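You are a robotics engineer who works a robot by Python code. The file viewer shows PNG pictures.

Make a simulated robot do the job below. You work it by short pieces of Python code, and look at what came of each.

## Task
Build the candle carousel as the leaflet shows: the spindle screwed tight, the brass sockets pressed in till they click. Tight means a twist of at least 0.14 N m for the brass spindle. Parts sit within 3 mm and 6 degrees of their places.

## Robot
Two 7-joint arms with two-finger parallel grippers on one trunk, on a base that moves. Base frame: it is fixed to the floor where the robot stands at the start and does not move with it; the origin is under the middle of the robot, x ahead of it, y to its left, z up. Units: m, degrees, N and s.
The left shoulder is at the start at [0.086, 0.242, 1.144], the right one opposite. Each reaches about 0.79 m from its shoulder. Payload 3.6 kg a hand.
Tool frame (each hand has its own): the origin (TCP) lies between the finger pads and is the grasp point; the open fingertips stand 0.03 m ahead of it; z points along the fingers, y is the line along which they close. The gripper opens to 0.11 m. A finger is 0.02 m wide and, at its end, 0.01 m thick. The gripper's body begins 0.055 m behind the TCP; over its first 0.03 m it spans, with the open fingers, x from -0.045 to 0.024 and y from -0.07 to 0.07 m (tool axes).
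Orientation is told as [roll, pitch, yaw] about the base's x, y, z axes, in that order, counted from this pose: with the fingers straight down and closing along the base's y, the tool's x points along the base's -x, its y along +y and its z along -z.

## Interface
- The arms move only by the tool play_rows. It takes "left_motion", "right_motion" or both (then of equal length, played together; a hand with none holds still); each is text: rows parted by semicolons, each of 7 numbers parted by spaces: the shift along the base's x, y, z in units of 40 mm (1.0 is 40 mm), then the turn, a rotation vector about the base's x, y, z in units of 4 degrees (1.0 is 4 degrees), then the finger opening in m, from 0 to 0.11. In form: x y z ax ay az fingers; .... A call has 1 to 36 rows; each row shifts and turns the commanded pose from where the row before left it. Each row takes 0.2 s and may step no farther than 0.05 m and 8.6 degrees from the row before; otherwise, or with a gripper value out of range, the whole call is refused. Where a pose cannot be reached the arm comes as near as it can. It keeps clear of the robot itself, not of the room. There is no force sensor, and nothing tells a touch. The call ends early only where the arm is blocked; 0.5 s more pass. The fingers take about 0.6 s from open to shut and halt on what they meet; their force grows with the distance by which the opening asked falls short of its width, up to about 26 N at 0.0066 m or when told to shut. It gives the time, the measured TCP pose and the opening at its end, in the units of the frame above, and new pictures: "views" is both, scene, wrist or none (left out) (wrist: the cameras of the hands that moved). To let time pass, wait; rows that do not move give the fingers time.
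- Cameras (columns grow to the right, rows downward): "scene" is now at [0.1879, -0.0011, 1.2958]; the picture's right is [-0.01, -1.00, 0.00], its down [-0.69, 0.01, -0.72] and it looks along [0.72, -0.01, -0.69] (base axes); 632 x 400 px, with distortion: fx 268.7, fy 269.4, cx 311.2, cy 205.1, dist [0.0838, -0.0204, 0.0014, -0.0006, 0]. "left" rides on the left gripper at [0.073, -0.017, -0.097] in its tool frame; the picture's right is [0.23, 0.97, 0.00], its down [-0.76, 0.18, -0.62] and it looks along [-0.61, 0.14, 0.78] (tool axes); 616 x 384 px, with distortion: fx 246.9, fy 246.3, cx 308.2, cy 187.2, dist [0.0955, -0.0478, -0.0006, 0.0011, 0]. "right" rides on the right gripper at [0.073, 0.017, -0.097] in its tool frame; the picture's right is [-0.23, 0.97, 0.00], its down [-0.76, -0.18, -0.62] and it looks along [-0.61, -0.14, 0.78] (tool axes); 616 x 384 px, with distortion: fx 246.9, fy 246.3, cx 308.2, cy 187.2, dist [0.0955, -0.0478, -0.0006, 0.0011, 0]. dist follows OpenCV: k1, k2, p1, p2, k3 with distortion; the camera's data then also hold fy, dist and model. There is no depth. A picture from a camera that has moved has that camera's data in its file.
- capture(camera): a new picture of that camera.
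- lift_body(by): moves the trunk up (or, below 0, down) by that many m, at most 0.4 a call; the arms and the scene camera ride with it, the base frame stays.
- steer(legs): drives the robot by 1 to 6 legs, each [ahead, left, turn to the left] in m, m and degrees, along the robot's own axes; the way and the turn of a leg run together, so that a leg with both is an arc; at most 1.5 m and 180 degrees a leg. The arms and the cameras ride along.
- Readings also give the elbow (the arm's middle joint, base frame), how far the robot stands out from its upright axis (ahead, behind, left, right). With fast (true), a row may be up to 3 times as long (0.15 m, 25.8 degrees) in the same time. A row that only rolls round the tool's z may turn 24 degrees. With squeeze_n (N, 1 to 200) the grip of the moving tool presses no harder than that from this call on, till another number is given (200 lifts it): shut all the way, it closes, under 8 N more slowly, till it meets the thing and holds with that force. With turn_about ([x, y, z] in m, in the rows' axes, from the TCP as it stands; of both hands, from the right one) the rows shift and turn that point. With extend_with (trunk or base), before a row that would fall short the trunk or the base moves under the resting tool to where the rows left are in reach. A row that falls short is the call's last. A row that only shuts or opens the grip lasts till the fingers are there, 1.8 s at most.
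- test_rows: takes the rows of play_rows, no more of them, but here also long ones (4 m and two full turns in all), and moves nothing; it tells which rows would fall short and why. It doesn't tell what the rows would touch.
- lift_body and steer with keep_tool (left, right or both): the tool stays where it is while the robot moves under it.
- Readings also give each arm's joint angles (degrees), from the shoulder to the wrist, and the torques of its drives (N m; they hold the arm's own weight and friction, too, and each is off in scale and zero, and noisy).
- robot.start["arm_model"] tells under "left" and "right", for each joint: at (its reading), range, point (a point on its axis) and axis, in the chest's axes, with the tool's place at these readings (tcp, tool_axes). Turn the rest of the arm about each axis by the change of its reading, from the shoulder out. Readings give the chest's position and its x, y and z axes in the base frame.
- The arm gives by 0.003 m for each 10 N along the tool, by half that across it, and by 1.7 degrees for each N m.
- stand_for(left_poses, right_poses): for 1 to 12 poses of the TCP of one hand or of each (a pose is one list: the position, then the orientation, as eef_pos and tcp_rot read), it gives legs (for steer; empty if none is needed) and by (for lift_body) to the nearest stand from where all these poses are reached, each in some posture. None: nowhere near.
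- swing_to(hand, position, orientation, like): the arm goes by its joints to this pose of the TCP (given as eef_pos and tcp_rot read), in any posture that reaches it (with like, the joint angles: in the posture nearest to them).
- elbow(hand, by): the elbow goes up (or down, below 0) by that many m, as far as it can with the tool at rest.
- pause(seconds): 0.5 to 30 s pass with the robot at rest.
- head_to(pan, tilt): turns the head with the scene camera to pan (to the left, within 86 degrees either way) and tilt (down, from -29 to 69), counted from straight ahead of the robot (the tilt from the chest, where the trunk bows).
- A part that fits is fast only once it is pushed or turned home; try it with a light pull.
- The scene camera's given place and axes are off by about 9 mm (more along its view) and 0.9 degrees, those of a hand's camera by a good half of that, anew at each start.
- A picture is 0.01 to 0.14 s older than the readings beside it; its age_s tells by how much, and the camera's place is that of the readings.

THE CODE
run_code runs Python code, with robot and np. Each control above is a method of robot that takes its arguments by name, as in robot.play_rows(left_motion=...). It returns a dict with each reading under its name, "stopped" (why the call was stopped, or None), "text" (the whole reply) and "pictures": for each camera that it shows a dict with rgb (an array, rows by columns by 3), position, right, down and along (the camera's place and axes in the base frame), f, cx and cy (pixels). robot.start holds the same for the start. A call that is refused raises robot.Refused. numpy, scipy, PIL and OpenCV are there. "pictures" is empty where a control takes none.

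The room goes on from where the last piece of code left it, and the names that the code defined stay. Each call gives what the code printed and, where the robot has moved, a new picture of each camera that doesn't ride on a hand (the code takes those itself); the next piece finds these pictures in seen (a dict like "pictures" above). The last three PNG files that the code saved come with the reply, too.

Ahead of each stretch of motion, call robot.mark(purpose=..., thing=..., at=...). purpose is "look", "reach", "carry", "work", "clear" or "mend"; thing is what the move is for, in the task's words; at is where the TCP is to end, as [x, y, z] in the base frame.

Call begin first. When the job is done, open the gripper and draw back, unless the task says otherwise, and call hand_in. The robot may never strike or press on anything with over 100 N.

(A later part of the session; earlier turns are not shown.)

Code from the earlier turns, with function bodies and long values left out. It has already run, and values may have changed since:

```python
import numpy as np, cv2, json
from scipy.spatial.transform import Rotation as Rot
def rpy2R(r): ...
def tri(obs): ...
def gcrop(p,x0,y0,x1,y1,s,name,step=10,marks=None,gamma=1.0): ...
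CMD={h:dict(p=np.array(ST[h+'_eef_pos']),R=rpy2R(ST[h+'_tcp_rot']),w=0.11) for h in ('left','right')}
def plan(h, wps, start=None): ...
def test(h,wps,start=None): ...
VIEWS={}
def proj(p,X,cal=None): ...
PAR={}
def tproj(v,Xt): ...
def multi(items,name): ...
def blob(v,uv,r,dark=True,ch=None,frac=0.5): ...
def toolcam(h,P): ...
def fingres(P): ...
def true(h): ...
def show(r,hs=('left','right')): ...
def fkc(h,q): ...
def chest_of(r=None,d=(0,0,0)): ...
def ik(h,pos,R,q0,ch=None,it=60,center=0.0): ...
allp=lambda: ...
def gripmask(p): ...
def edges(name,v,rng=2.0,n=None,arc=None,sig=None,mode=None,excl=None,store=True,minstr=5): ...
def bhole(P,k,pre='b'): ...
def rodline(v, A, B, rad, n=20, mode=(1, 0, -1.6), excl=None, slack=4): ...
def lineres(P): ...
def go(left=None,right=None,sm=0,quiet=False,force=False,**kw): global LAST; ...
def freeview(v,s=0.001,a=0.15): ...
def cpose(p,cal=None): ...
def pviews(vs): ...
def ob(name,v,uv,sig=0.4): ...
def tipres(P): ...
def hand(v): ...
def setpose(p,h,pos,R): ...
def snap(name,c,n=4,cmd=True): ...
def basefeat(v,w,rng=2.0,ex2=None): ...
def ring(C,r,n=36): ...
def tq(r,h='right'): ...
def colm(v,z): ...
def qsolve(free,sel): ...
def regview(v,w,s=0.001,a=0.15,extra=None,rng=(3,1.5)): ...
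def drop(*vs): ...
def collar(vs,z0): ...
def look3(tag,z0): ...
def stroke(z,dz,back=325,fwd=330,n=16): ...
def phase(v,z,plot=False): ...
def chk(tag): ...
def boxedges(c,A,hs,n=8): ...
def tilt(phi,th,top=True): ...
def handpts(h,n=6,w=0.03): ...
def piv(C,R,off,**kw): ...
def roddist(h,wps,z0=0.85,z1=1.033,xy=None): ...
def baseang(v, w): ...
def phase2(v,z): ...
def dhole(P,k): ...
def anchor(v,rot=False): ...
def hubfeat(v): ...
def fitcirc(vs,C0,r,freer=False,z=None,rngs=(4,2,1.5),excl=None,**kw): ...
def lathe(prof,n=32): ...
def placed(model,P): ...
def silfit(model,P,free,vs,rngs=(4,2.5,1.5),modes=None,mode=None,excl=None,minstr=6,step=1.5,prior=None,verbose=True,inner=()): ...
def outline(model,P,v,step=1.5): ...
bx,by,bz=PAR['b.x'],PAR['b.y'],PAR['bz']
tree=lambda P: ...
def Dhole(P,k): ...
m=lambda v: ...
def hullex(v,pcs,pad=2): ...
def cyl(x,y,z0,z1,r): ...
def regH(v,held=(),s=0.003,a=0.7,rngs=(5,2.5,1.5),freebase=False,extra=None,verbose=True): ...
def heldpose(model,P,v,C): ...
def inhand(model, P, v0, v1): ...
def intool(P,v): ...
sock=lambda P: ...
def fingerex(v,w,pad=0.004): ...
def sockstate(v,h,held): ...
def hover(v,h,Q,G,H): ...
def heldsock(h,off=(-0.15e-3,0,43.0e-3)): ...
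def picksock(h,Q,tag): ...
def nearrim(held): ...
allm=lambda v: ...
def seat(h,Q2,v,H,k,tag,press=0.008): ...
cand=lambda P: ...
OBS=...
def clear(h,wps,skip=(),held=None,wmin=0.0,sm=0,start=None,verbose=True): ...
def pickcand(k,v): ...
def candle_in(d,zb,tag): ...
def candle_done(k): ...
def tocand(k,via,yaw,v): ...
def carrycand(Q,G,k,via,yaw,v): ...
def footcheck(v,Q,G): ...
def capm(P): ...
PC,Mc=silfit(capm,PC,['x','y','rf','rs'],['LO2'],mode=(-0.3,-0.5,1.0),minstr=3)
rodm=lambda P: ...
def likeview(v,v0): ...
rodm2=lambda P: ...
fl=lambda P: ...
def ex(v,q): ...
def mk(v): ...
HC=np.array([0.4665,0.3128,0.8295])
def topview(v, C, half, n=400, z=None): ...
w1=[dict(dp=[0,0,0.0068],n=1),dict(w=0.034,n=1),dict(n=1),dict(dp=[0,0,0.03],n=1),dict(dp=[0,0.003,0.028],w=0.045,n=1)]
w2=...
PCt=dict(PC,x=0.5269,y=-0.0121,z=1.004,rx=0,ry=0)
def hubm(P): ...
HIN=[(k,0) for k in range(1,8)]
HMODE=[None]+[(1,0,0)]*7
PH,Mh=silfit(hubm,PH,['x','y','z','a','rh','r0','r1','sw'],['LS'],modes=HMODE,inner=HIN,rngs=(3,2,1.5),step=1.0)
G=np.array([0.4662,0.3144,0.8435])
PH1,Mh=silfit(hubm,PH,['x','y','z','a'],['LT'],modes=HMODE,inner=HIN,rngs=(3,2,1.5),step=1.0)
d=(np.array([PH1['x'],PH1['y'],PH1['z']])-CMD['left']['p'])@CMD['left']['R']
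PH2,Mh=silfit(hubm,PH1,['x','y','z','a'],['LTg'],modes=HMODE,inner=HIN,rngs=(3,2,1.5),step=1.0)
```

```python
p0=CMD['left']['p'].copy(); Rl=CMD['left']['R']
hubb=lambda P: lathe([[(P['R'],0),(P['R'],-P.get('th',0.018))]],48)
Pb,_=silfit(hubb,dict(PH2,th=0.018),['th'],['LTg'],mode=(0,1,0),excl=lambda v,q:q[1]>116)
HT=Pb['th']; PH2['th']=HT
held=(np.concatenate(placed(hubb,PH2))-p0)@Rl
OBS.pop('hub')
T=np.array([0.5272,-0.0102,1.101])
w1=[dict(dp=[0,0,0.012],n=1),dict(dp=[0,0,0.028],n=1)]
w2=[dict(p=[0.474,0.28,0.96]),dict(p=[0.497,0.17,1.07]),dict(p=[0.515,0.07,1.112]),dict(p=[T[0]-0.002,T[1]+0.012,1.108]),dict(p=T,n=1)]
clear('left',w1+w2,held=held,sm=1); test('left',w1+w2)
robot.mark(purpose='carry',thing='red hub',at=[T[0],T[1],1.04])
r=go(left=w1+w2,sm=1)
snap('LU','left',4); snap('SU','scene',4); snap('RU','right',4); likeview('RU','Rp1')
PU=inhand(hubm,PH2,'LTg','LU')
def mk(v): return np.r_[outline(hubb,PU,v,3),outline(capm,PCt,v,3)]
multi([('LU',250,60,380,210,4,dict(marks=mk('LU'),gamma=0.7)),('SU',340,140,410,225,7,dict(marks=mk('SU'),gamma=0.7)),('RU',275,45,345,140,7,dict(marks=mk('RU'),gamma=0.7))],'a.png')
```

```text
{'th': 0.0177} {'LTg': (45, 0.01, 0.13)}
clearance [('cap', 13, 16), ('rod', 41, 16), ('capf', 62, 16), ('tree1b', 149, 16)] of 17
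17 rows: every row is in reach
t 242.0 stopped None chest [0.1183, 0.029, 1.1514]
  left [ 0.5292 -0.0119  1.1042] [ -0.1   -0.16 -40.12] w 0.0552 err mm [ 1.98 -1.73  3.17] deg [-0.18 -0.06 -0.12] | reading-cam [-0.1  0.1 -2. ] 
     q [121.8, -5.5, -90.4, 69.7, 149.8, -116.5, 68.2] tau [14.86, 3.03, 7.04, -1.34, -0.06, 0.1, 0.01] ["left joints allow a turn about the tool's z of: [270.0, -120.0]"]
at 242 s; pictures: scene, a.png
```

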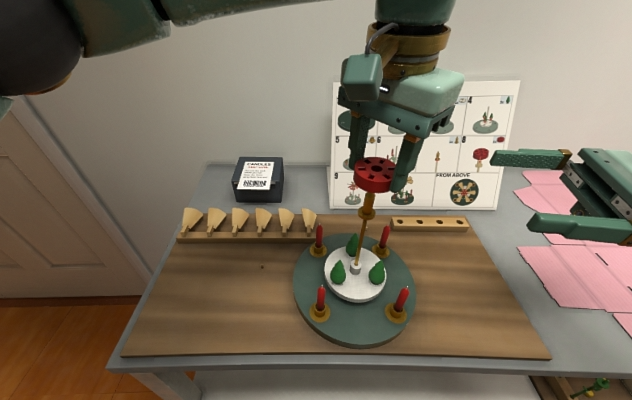

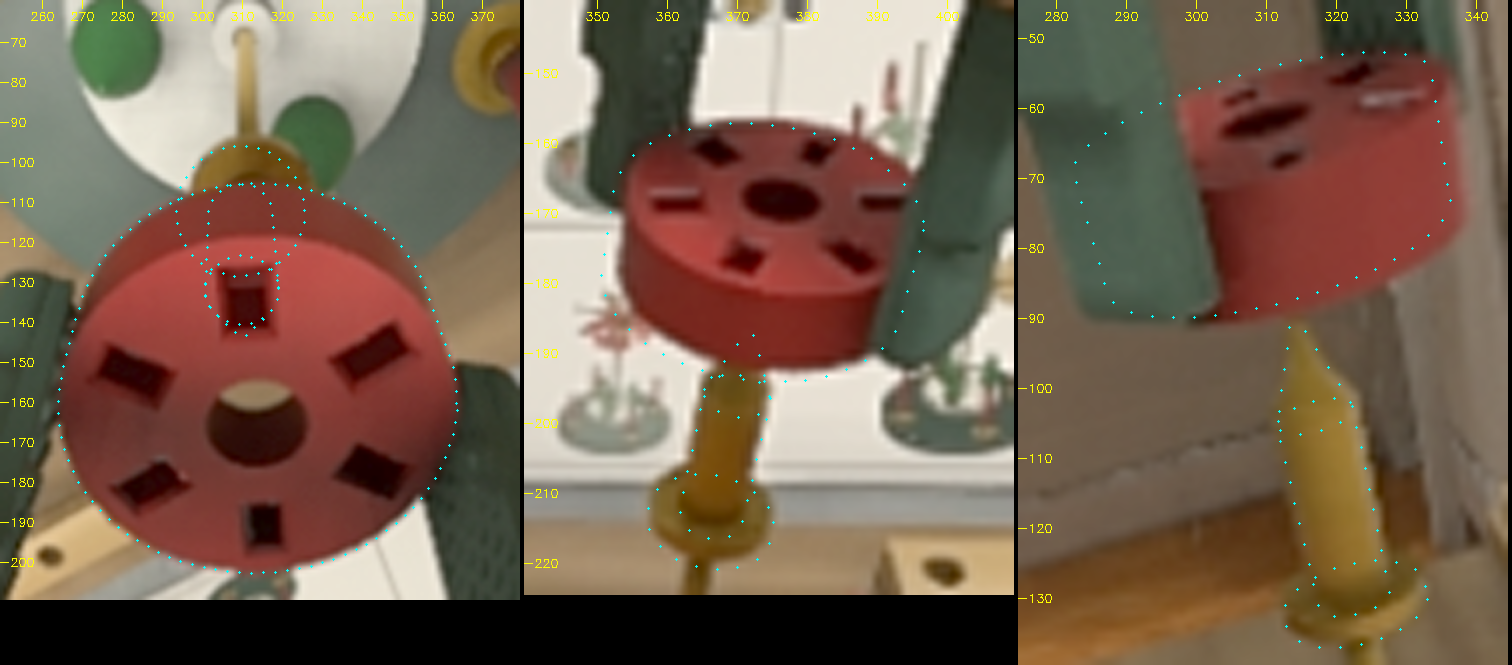

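```python
def regS(v):
    freeview(v,0.001,0.05)
    for g in (3,1.5):
        basefeat(v,0,rng=g); qsolve(lambda k:k.startswith(v+'.v'),lambda n,vv:vv==v)
    pviews([v]); drop(v)
regS('SU'); regS('SS')
PCs,_=silfit(capm,PCt,['x','y','z'],['SS','RS'],mode=(-0.3,-0.2,1.0),rngs=(2.5,1.5),minstr=4,step=1.0)
PCs2,_=silfit(capm,PCs,['x','y','z','rx','ry'],['SS','RS'],mode=(-0.3,-0.2,1.0),rngs=(1.5,),minstr=4,step=1.0)
PCu,_=silfit(capm,PCs,['x','y','z'],['SU','RU'],mode=(-0.3,-0.2,1.0),rngs=(2.5,1.5),minstr=4,step=1.0,excl=lambda v,q:(v=='SU' and q[1]<195))
ex=lambda v,q:(v=='SU' and q[0]>388) or (v=='RU' and q[0]<304)
PUf,Mu=silfit(hubb,dict(PU,x=PU['x']+0.002,y=PU['y']-0.002),['x','y','z'],['SU','RU'],mode=(-.5,1,0),rngs=(2.5,1.5),excl=ex,step=1.0)
print('hub - cap mm',[round((PUf[k]-PCu[k])*1000,1) for k in 'xyz'])
def mk(v): return np.r_[outline(hubb,PUf,v,3),outline(capm,PCu,v,3)]
multi([('SU',340,140,410,225,9,dict(marks=mk('SU'),gamma=0.7)),('RU',275,45,345,140,9,dict(marks=mk('RU'),gamma=0.7))],'a.png')
```

```text
SU [-0.6  0.2 -0.3] [ 0.01 -0.   -0.05]
SS [-0.7  0.2 -0.4] [ 0.   -0.01 -0.01]
{'x': 0.5262, 'y': -0.0116, 'z': 1.0053} {'SS': (73, 0.13, 0.5), 'RS': (78, 0.45, 0.96)}
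{'x': 0.5281, 'y': -0.0119, 'z': 1.0045, 'rx': np.float64(-0.4), 'ry': np.float64(-3.1)} {'SS': (73, -0.04, 0.26), 'RS': (73, 0.43, 0.7)}
{'x': 0.5269, 'y': -0.0118, 'z': 1.0049} {'SU': (59, 0.01, 0.38), 'RU': (83, 0.79, 1.3)}
{'x': 0.5289, 'y': -0.0128, 'z': 1.0852} {'SU': (90, 0.03, 0.19), 'RU': (83, -0.11, 0.44)}
hub - cap mm [2.0, -1.0, 80.2]
at 242 s; pictures: a.png
```

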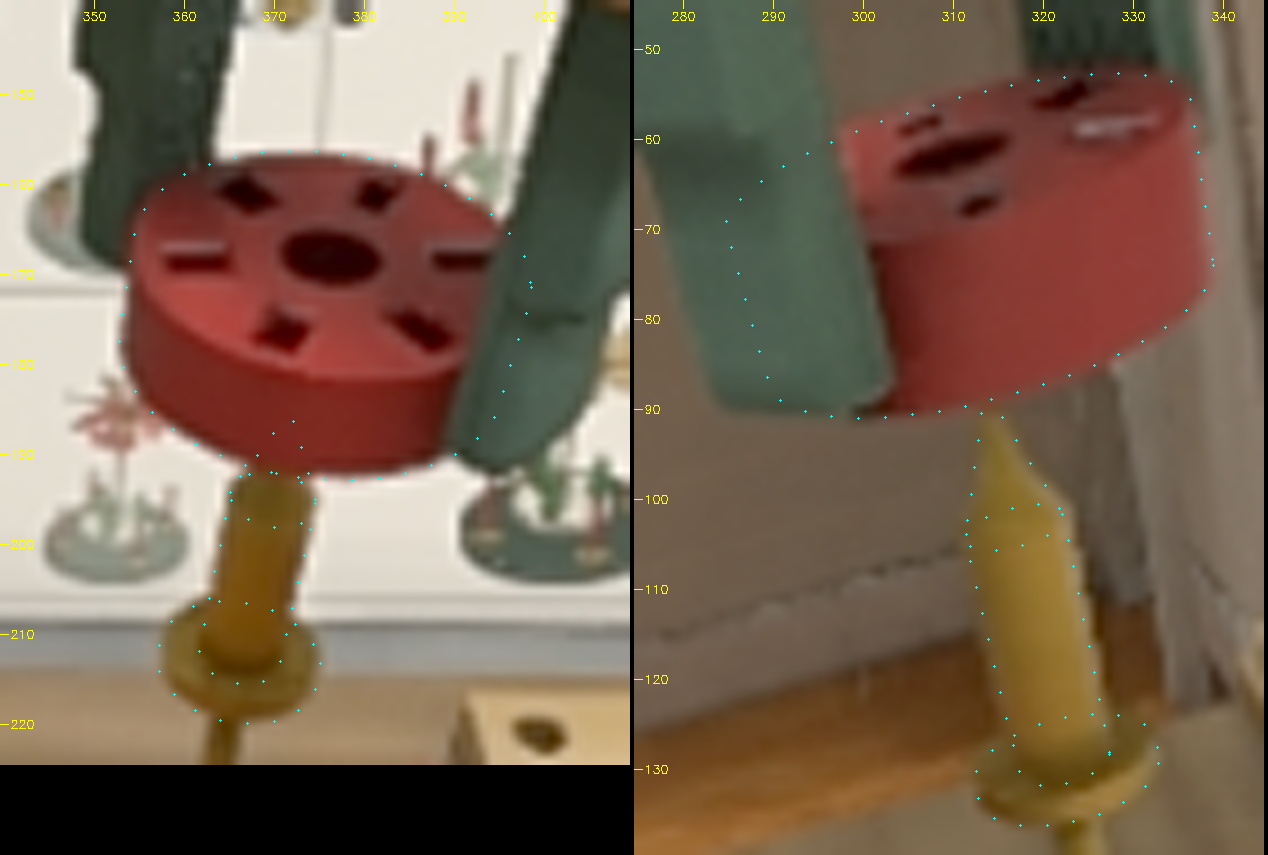

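```python
p1=CMD['left']['p']+np.array([-0.0017,0.0009,0]); z0=p1[2]
r=go(left=[dict(p=[p1[0],p1[1],z0-d],n=1) for d in (0.008,0.018,0.026,0.036,0.048,0.056,0.0598)])
snap('LV','left',4); snap('SV','scene',4); snap('RV','right',4); likeview('RV','Rp1'); regS('SV')
PV0=dict(PUf,x=0.5269,y=-0.0118,z=1.0254)
ex=lambda v,q:(v=='SV' and q[0]>380) or (v=='RV' and q[0]<311)
PVf,Mu=silfit(hubb,PV0,['x','y','z'],['SV','RV'],mode=(-.5,1,0),rngs=(2.5,1.5),excl=ex,step=1.0)
def mk(v): return np.r_[outline(hubb,PVf,v,3),outline(capm,PCu,v,3)]
multi([('LV',250,90,380,220,4,dict(marks=outline(hubm,inhand(hubm,PH2,'LTg','LV'),'LV',3),gamma=0.7)),('SV',335,170,400,240,7,dict(marks=mk('SV'),gamma=0.7)),('RV',280,80,355,160,7,dict(marks=mk('RV'),gamma=0.7))],'a.png')
```

```text
t 243.7 stopped None chest [0.1179, 0.0289, 1.1515]
  left [ 0.5269 -0.0103  1.0467] [ -0.2   -0.2  -40.03] w 0.0552 err mm [ 1.36 -1.02  5.49] deg [-0.29 -0.02 -0.03] | reading-cam [-0.2 -0.8 -0.2] 
     q [115.3, -4.1, -92.3, 75.3, 140.8, -110.0, 67.9] tau [13.56, 1.69, 5.53, -0.89, -0.02, 0.02, -0.04] ["left joints allow a turn about the tool's z of: [270.0, -130.0]"]
SV [-1.   0.5 -0.1] [ 0.01 -0.   -0.05]
{'x': 0.5274, 'y': -0.0116, 'z': 1.0264} {'SV': (82, -0.05, 0.14), 'RV': (73, -0.21, 0.49)}
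at 244 s; pictures: scene, a.png
```

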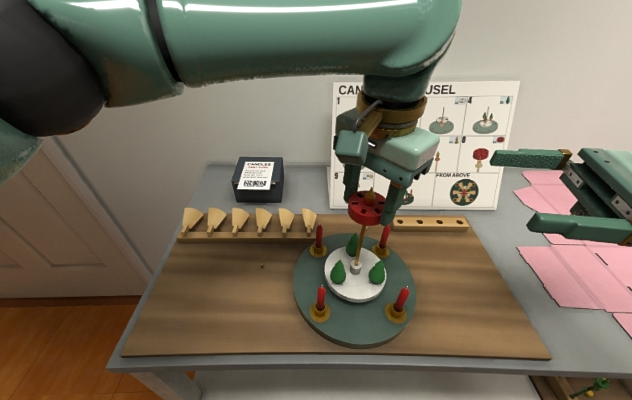

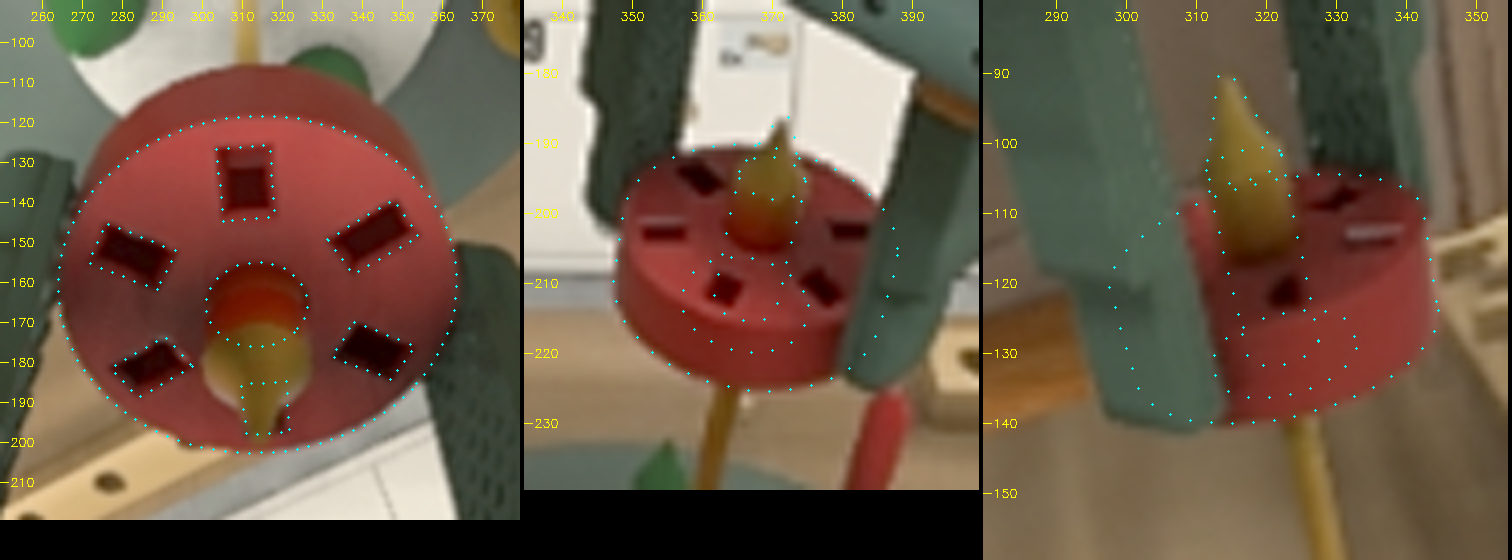

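```python
VX=lambda y:0.599+0.012-(y-0.236)*0.125
ys=0.085+0.055*np.arange(6)
for v in VIEWS:
    if VIEWS[v]['cam']!='scene':
        o,R=cpose(VIEWS[v]); out=[]
        for k,y in enumerate(ys):
            X=np.array([VX(y),y,0.84]); d=(X-o)@R
            if d[2]>0.02 and np.linalg.norm(d)<0.24:
                u=proj(VIEWS[v],X[None])[0]
                e=fingerex(v,VIEWS[v].get('w',0.11))
                if 20<u[0]<596 and 10<u[1]<260 and not e(u): out.append((k,int(u[0]),int(u[1]),round(float(np.linalg.norm(d)),2)))
        if out: print(v,out)
```

```text
Rj1 [(0, 588, 77, 0.2)]
Rj2 [(0, 567, 34, 0.2)]
Ro [(0, 526, 52, 0.22)]
Lp [(0, 168, 133, 0.24), (2, 298, 168, 0.23)]
Lq [(0, 136, 178, 0.21), (2, 294, 211, 0.2)]
Lr [(0, 137, 179, 0.2)]
Lu [(1, 174, 139, 0.22), (3, 313, 166, 0.21)]
Lx [(3, 168, 128, 0.21), (5, 316, 158, 0.2)]
LH [(0, 394, 105, 0.16)]
LM [(0, 396, 104, 0.16)]
LN1 [(0, 402, 117, 0.15)]
LN2 [(0, 403, 116, 0.14)]
LO [(3, 316, 200, 0.23), (5, 438, 139, 0.22)]
RY [(0, 358, 46, 0.2)]
RZ1 [(0, 367, 51, 0.18)]
RZ2 [(0, 369, 53, 0.17)]
LO2 [(3, 316, 200, 0.23), (5, 438, 139, 0.22)]
LP [(5, 481, 190, 0.17)]
LPg [(5, 483, 191, 0.17)]
at 244 s; pictures: none, as the robot has not moved
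```

```python
multi([('LN2',340,60,500,230,4,dict(gamma=0.7)),('RZ2',300,0,460,170,4,dict(gamma=0.7))],'a.png')
multi([('Rj2',480,0,616,170,4,dict(gamma=0.7)),('LP',420,130,580,270,4,dict(gamma=0.7))],'b.png')
multi([('Lu',100,90,460,240,4,dict(gamma=0.7))],'c.png')
```

```text
at 244 s; pictures: a.png, b.png, c.png
```

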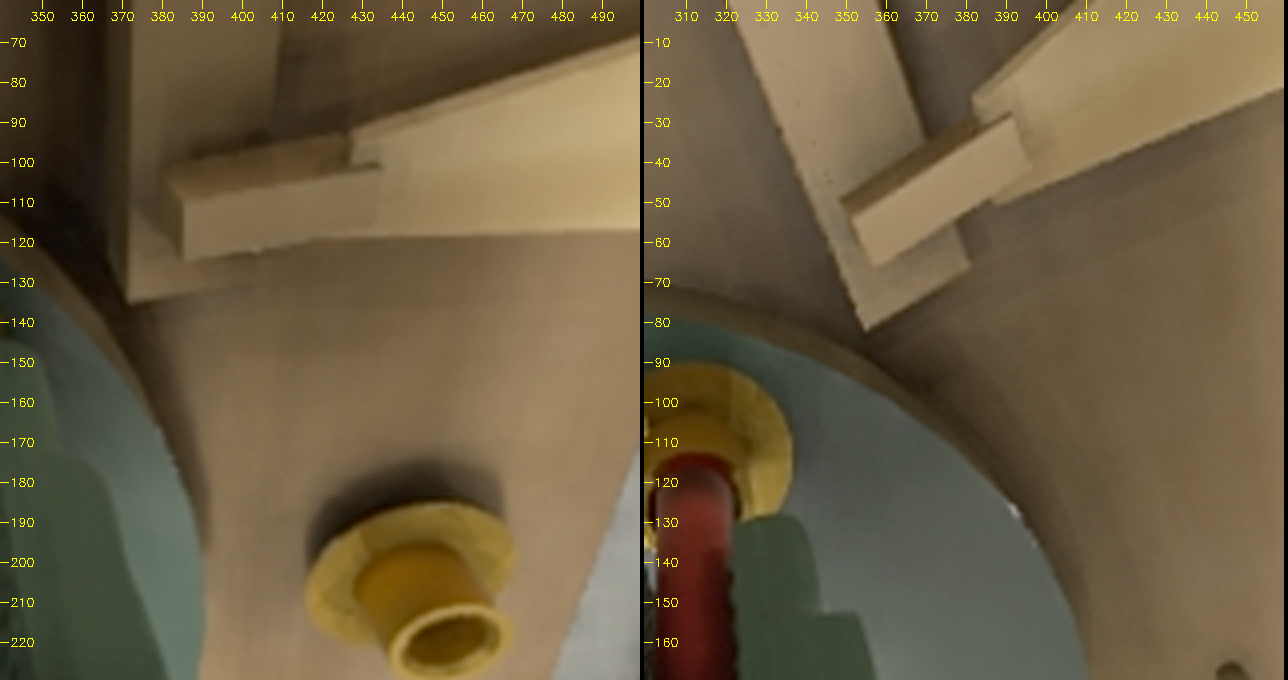

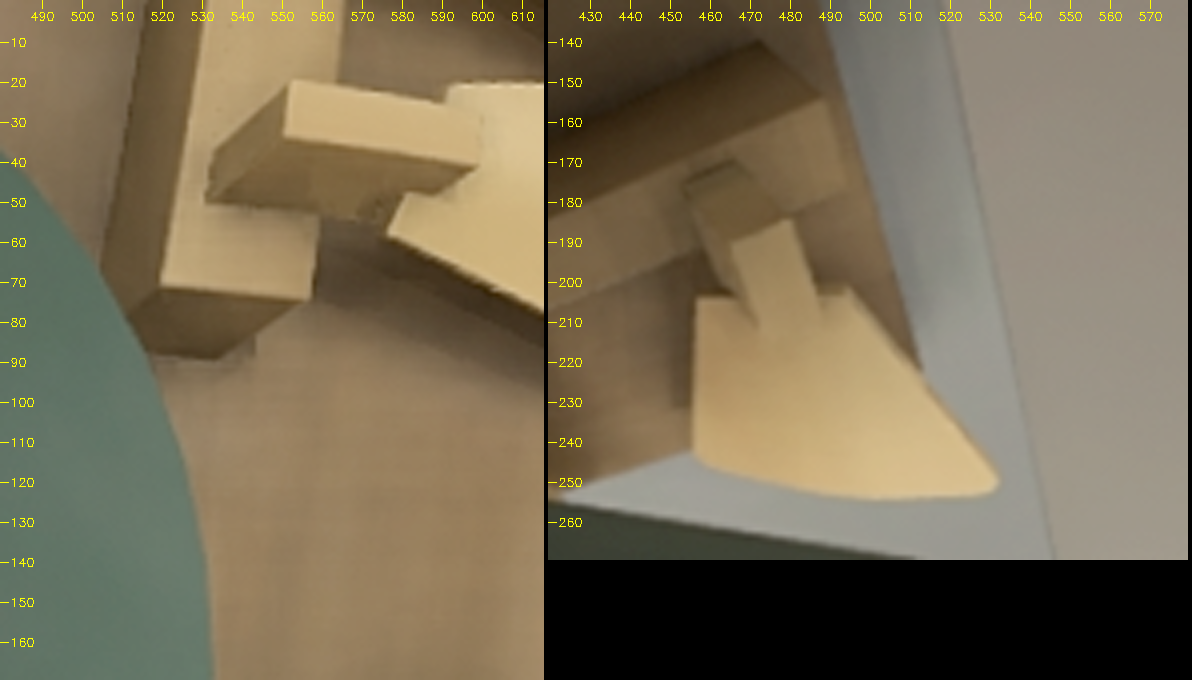

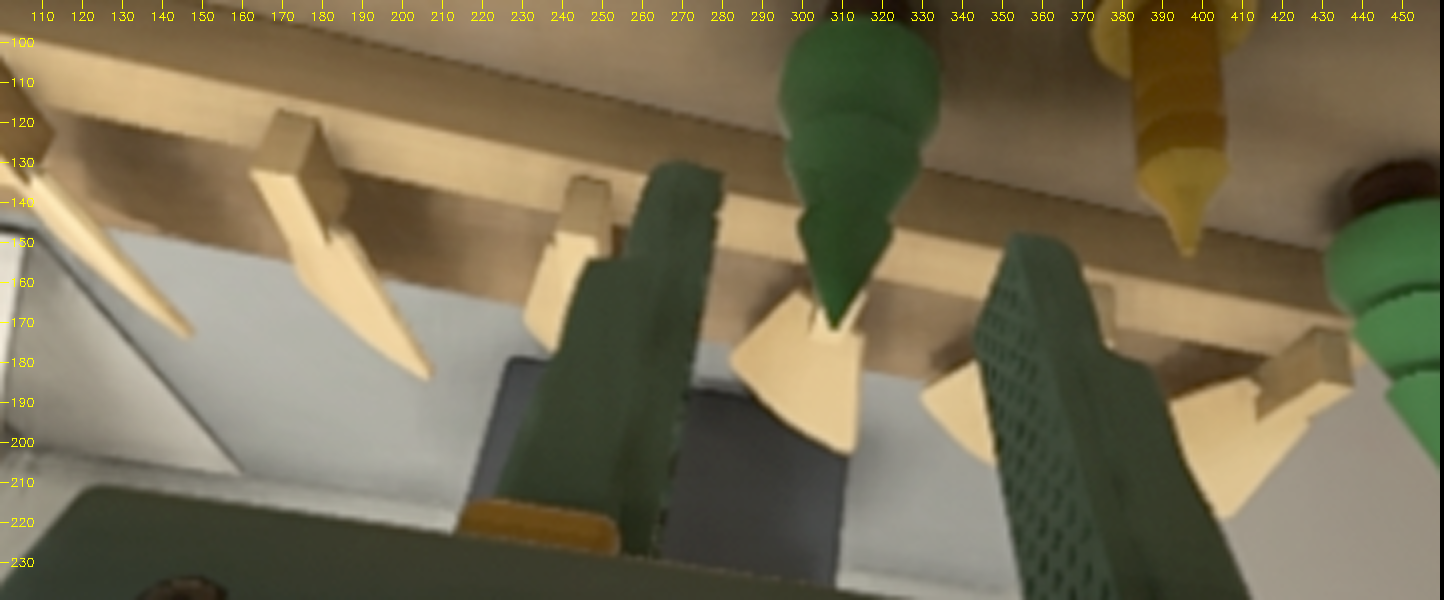

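```python
pts={'ILt':[('LN2',(385.5,110)),('RZ2',(351.5,54)),('Rj2',(552,19.5))],
'IRt':[('LN2',(385.5,124.5)),('RZ2',(357.5,66)),('Rj2',(550,33.5))],
'OLt':[('LN2',(434.5,101.5)),('RZ2',(391,28))],
'ORt':[('Rj2',(599,41.5)),('RZ2',(397,40))],
'bL':[('LN2',(427,92.5)),('RZ2',(381.5,25)),('Rj2',(591.5,20.5))],
'bR':[('Rj2',(576,57.5)),('RZ2',(387.5,51.5))],
'rackN':[('LN2',(371.5,135.5)),('RZ2',(355,82)),('Rj2',(519.5,70.5))],
'rackF':[('RZ2',(381,66)),('Rj2',(557,74))]}
TP={}
for k,o in pts.items():
    res=tri([(VIEWS[v],uv) for v,uv in o]); TP[k]=res[0] if isinstance(res,tuple) else res; print(k,res)
```

```text
ILt (array([0.6199, 0.0894, 0.8419]), [0.1, 0.1, 0.1])
IRt (array([0.6212, 0.0819, 0.8417]), [0.2, 0.4, 0.2])
OLt (array([0.6436, 0.0914, 0.8383]), [0.3, 0.3])
ORt (array([0.645 , 0.0853, 0.8402]), [0.4, 0.4])
bL (array([0.6388, 0.0958, 0.8399]), [0.6, 0.3, 0.3])
bR (array([0.6406, 0.0796, 0.8326]), [0.3, 0.3])
rackN (array([0.6183, 0.0693, 0.8278]), [0.5, 0.3, 0.2])
rackF (array([0.6363, 0.0717, 0.828 ]), [0.1, 0.1])
at 244 s; pictures: none, as the robot has not moved
```

```python
for k,o in {'oL':[('Sb',(301.5,208)),('Rp1',(417,154))],'oR':[('Sb',(316.5,215)),('Rp1',(424,172))]}.items():
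    X,e=tri([(VIEWS[v],uv) for v,uv in o]); TP[k]=X; print(k,X,e)
a7=np.radians(6.85); Rz=Rot.from_euler('z',a7).as_matrix(); O=(TP['ILt']+TP['IRt'])/2
for k,X in TP.items(): print(k,((X-O)@Rz*1000).round(1))
multi([('LP',255,120,380,200,6,dict(gamma=0.6)),('Rp1',180,140,250,200,6,dict(gamma=0.6)),('Rp1',405,95,470,155,6,dict(gamma=0.6))],'a.png')
multi([('Sb',480,135,600,245,8,dict(gamma=0.6))],'b.png')
```

```text
oL [0.695  0.1113 0.841 ] [1.1, 1.1]
oR [0.6948 0.075  0.8227] [1.5, 1.5]
ILt [-0.2  3.8  0.1]
IRt [ 0.2 -3.8 -0.1]
OLt [23.6  3.  -3.5]
ORt [24.2 -3.3 -1.6]
bL [19.3  7.9 -1.9]
bR [19.2 -8.4 -9.2]
rackN [ -4.2 -16.  -14. ]
rackF [ 14.  -15.7 -13.9]
oL [77.  16.6 -0.9]
oR [ 72.4 -19.5 -19.2]
at 244 s; pictures: a.png, b.png
```

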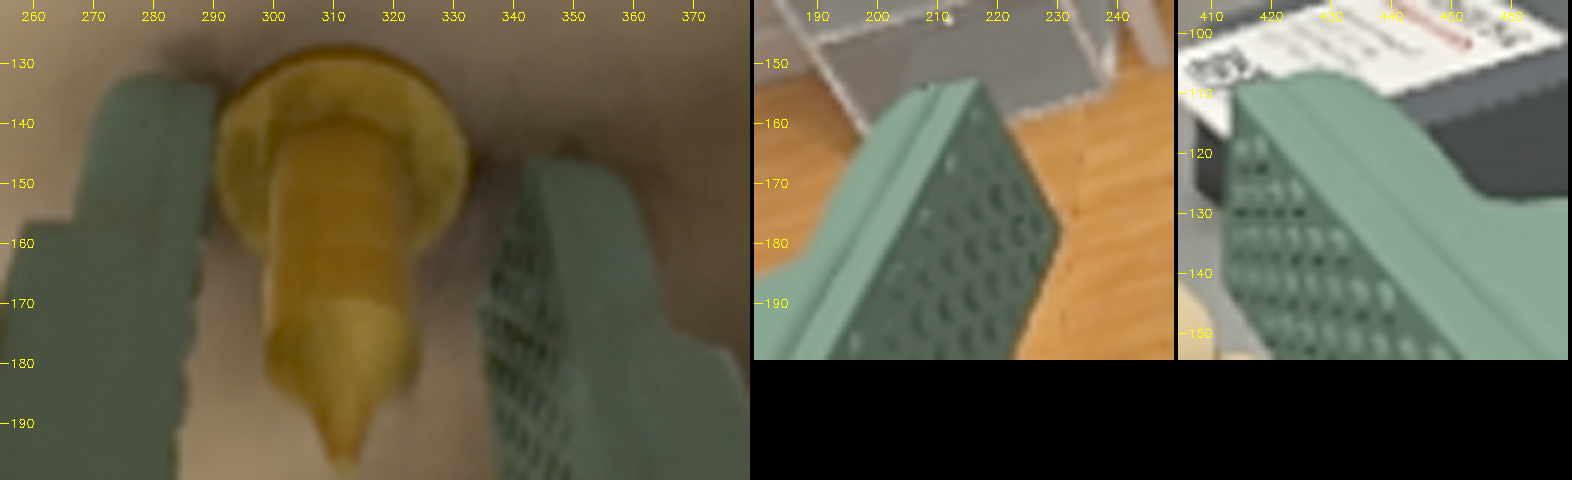

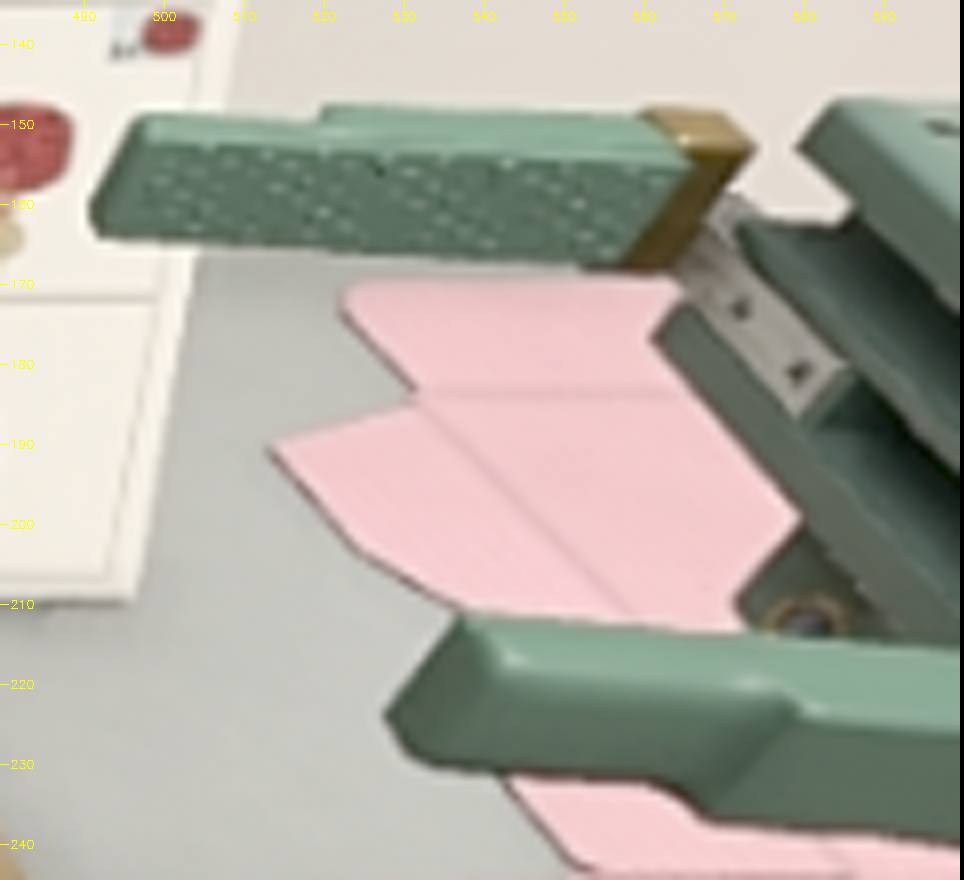

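```python
OBS['hub']=(bx,by,1.008,1.027,0.028); OBS.pop('capf',None)
p0=CMD['left']['p'].copy(); A7=6.85
V0=O+Rz@np.array([0.0085,0,0]); print(V0)
w1=[dict(dp=[0,0,0.0012],w=0.064,n=1),dict(w=0.074,n=1),dict(dp=[0,0,0.012],n=1),dict(dp=[0.002,0.002,0.03],n=1),dict(dp=[0.012,0.015,0.018],n=1)]
w2=[dict(p=[0.595,0.07,1.10],R=rpy2R([0,0,-20]),w=0.05),dict(p=[0.632,0.105,1.03],R=rpy2R([0,0,A7]),w=0.03),dict(p=[0.631,0.095,0.94],w=0.02),dict(p=[V0[0],V0[1],0.892],w=0.018)]
clear('left',w1+w2,skip=('hub',),sm=1); clear('left',w1[4:]+w2,start=plan('left',w1[:4])[-1]); test('left',w1+w2)
```

```text
[0.629  0.0866 0.8418]
clearance [('cap', 11, 4), ('rod', 28, 0), ('sock0', 31, 16), ('C0', 32, 16)] of 17
clearance [('cap', 14, 1), ('hub', 23, 12), ('sock0', 31, 12), ('C0', 32, 12)] of 13
17 rows: every row is in reach
at 244 s; pictures: scene
```

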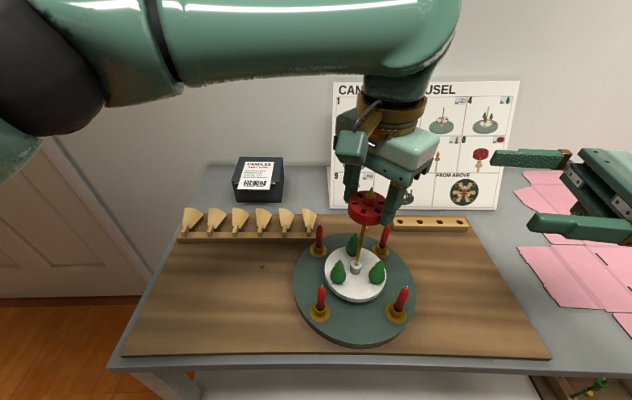

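```python
Rv=rpy2R([0,3,A7])
w2=[dict(p=[0.595,0.07,1.10],R=rpy2R([0,1,-20]),w=0.05),dict(p=[0.632,0.105,1.03],R=Rv,w=0.03),dict(p=[0.632,0.095,0.94],w=0.02),piv(V0,Rv,0.048,w=0.018)]
robot.mark(purpose='clear',thing='red hub',at=[float(p0[0]),float(p0[1]),1.09])
r=go(left=w1[:2],quiet=True)
robot.mark(purpose='reach',thing='vane',at=[float(V0[0]),float(V0[1]),0.864])
r=go(left=w1[2:]+w2,sm=1)
snap('LW','left',4); snap('SW2','scene',4); snap('RW2','right',4); likeview('RW2','Rp1'); regS('SW2')
def vanem(P):
    b=P['bw']; Lb=P['bl']; h=P['bh']
    blk=np.array([[x,y,z] for x in(0,Lb) for y in(-b,b) for z in(-h,0)])
    s=P['sl']; pl=[(P['x0'],-P['w0']),(P['x0'],P['w0']),(P['x1'],P['w1']),(P['x1']+0.0025,P['w1']*0.5),(P['x1']+0.003,0),(P['x1']+0.0025,-P['w1']*0.5),(P['x1'],-P['w1'])]
    bl=np.array([[x,u*np.cos(s)-t*np.sin(s),P['zb']+u*np.sin(s)+t*np.cos(s)] for x,u in pl for t in(-P['t'],P['t'])])
    return [blk,bl]
PVn=dict(x=O[0],y=O[1],z=O[2],a=a7,rx=0,ry=np.radians(3),bw=0.0039,bl=0.0245,bh=0.013,sl=np.radians(25),x0=0.0193,w0=0.009,x1=0.075,w1=0.02,zb=-0.0065,t=0.0013)
multi([('LW',255,90,375,230,6,dict(marks=outline(vanem,PVn,'LW',4),gamma=0.8)),('SW2',335,170,400,240,7,dict(marks=outline(hubm,dict(PH2,**{k:PVf[k] for k in 'xyz'}),'SW2',2),gamma=0.7))],'a.png')
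```

```text
t 247.9 stopped None chest [0.1185, 0.0288, 1.1514]
  left [0.633  0.087  0.8916] [0.12 3.05 6.7 ] w 0.0183 err mm [1.47 0.04 1.83] deg [ 0.11  0.07 -0.15] | reading-cam [-1.1 -1.9  0.7] 
     q [99.9, -2.3, -105.0, 50.5, 130.7, -96.1, 80.5] tau [18.66, -0.71, 5.71, -0.74, 0.12, -0.04, 0.02] ["left joints allow a turn about the tool's z of: [260.0, -110.0]"]
SW2 [-0.7  0.4 -0.2] [ 0.01  0.01 -0.03]
at 248 s; pictures: scene, a.png
```

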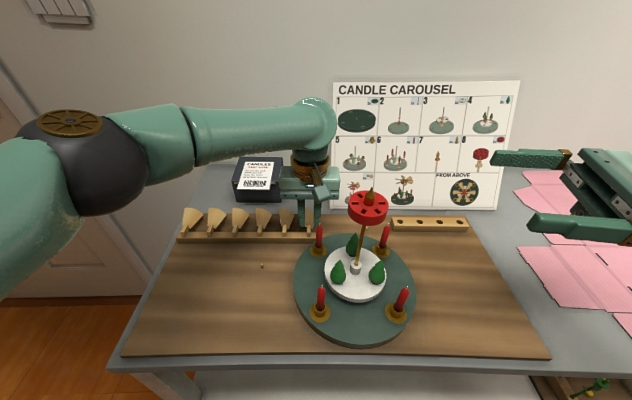

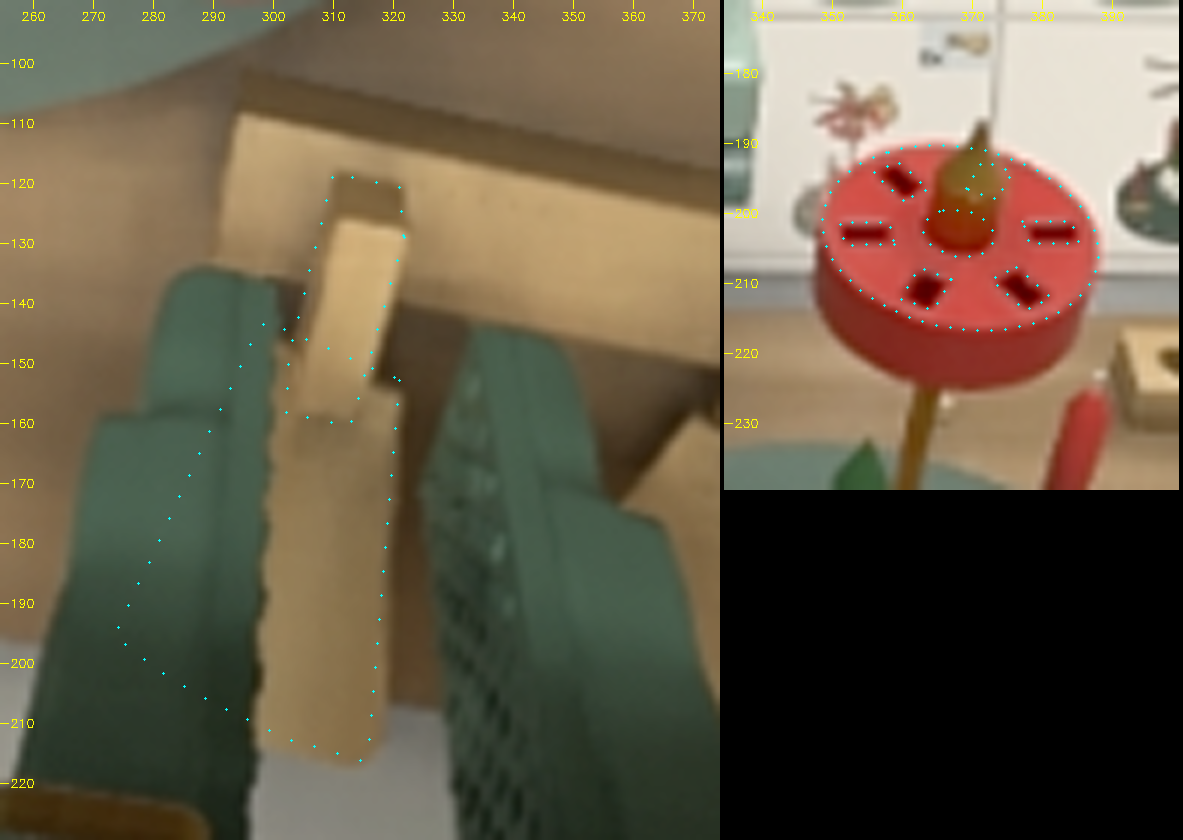

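```python
gcrop(VIEWS['LW'],0,0,616,300,2.4,'a.png',step=50,marks=proj(VIEWS['LW'],ring([bx,by,bz],PAR['b.R'],120)))
multi([('RW2',360,120,450,200,10,dict(marks=outline(vanem,PVn,'RW2',3),gamma=0.8)),('Rp1',360,120,450,200,7,dict(gamma=0.8))],'b.png')
multi([('LN2',360,50,616,170,5,dict(marks=outline(vanem,PVn,'LN2',4),gamma=0.7))],'c.png')
```

```text
at 248 s; pictures: a.png, b.png, c.png
```

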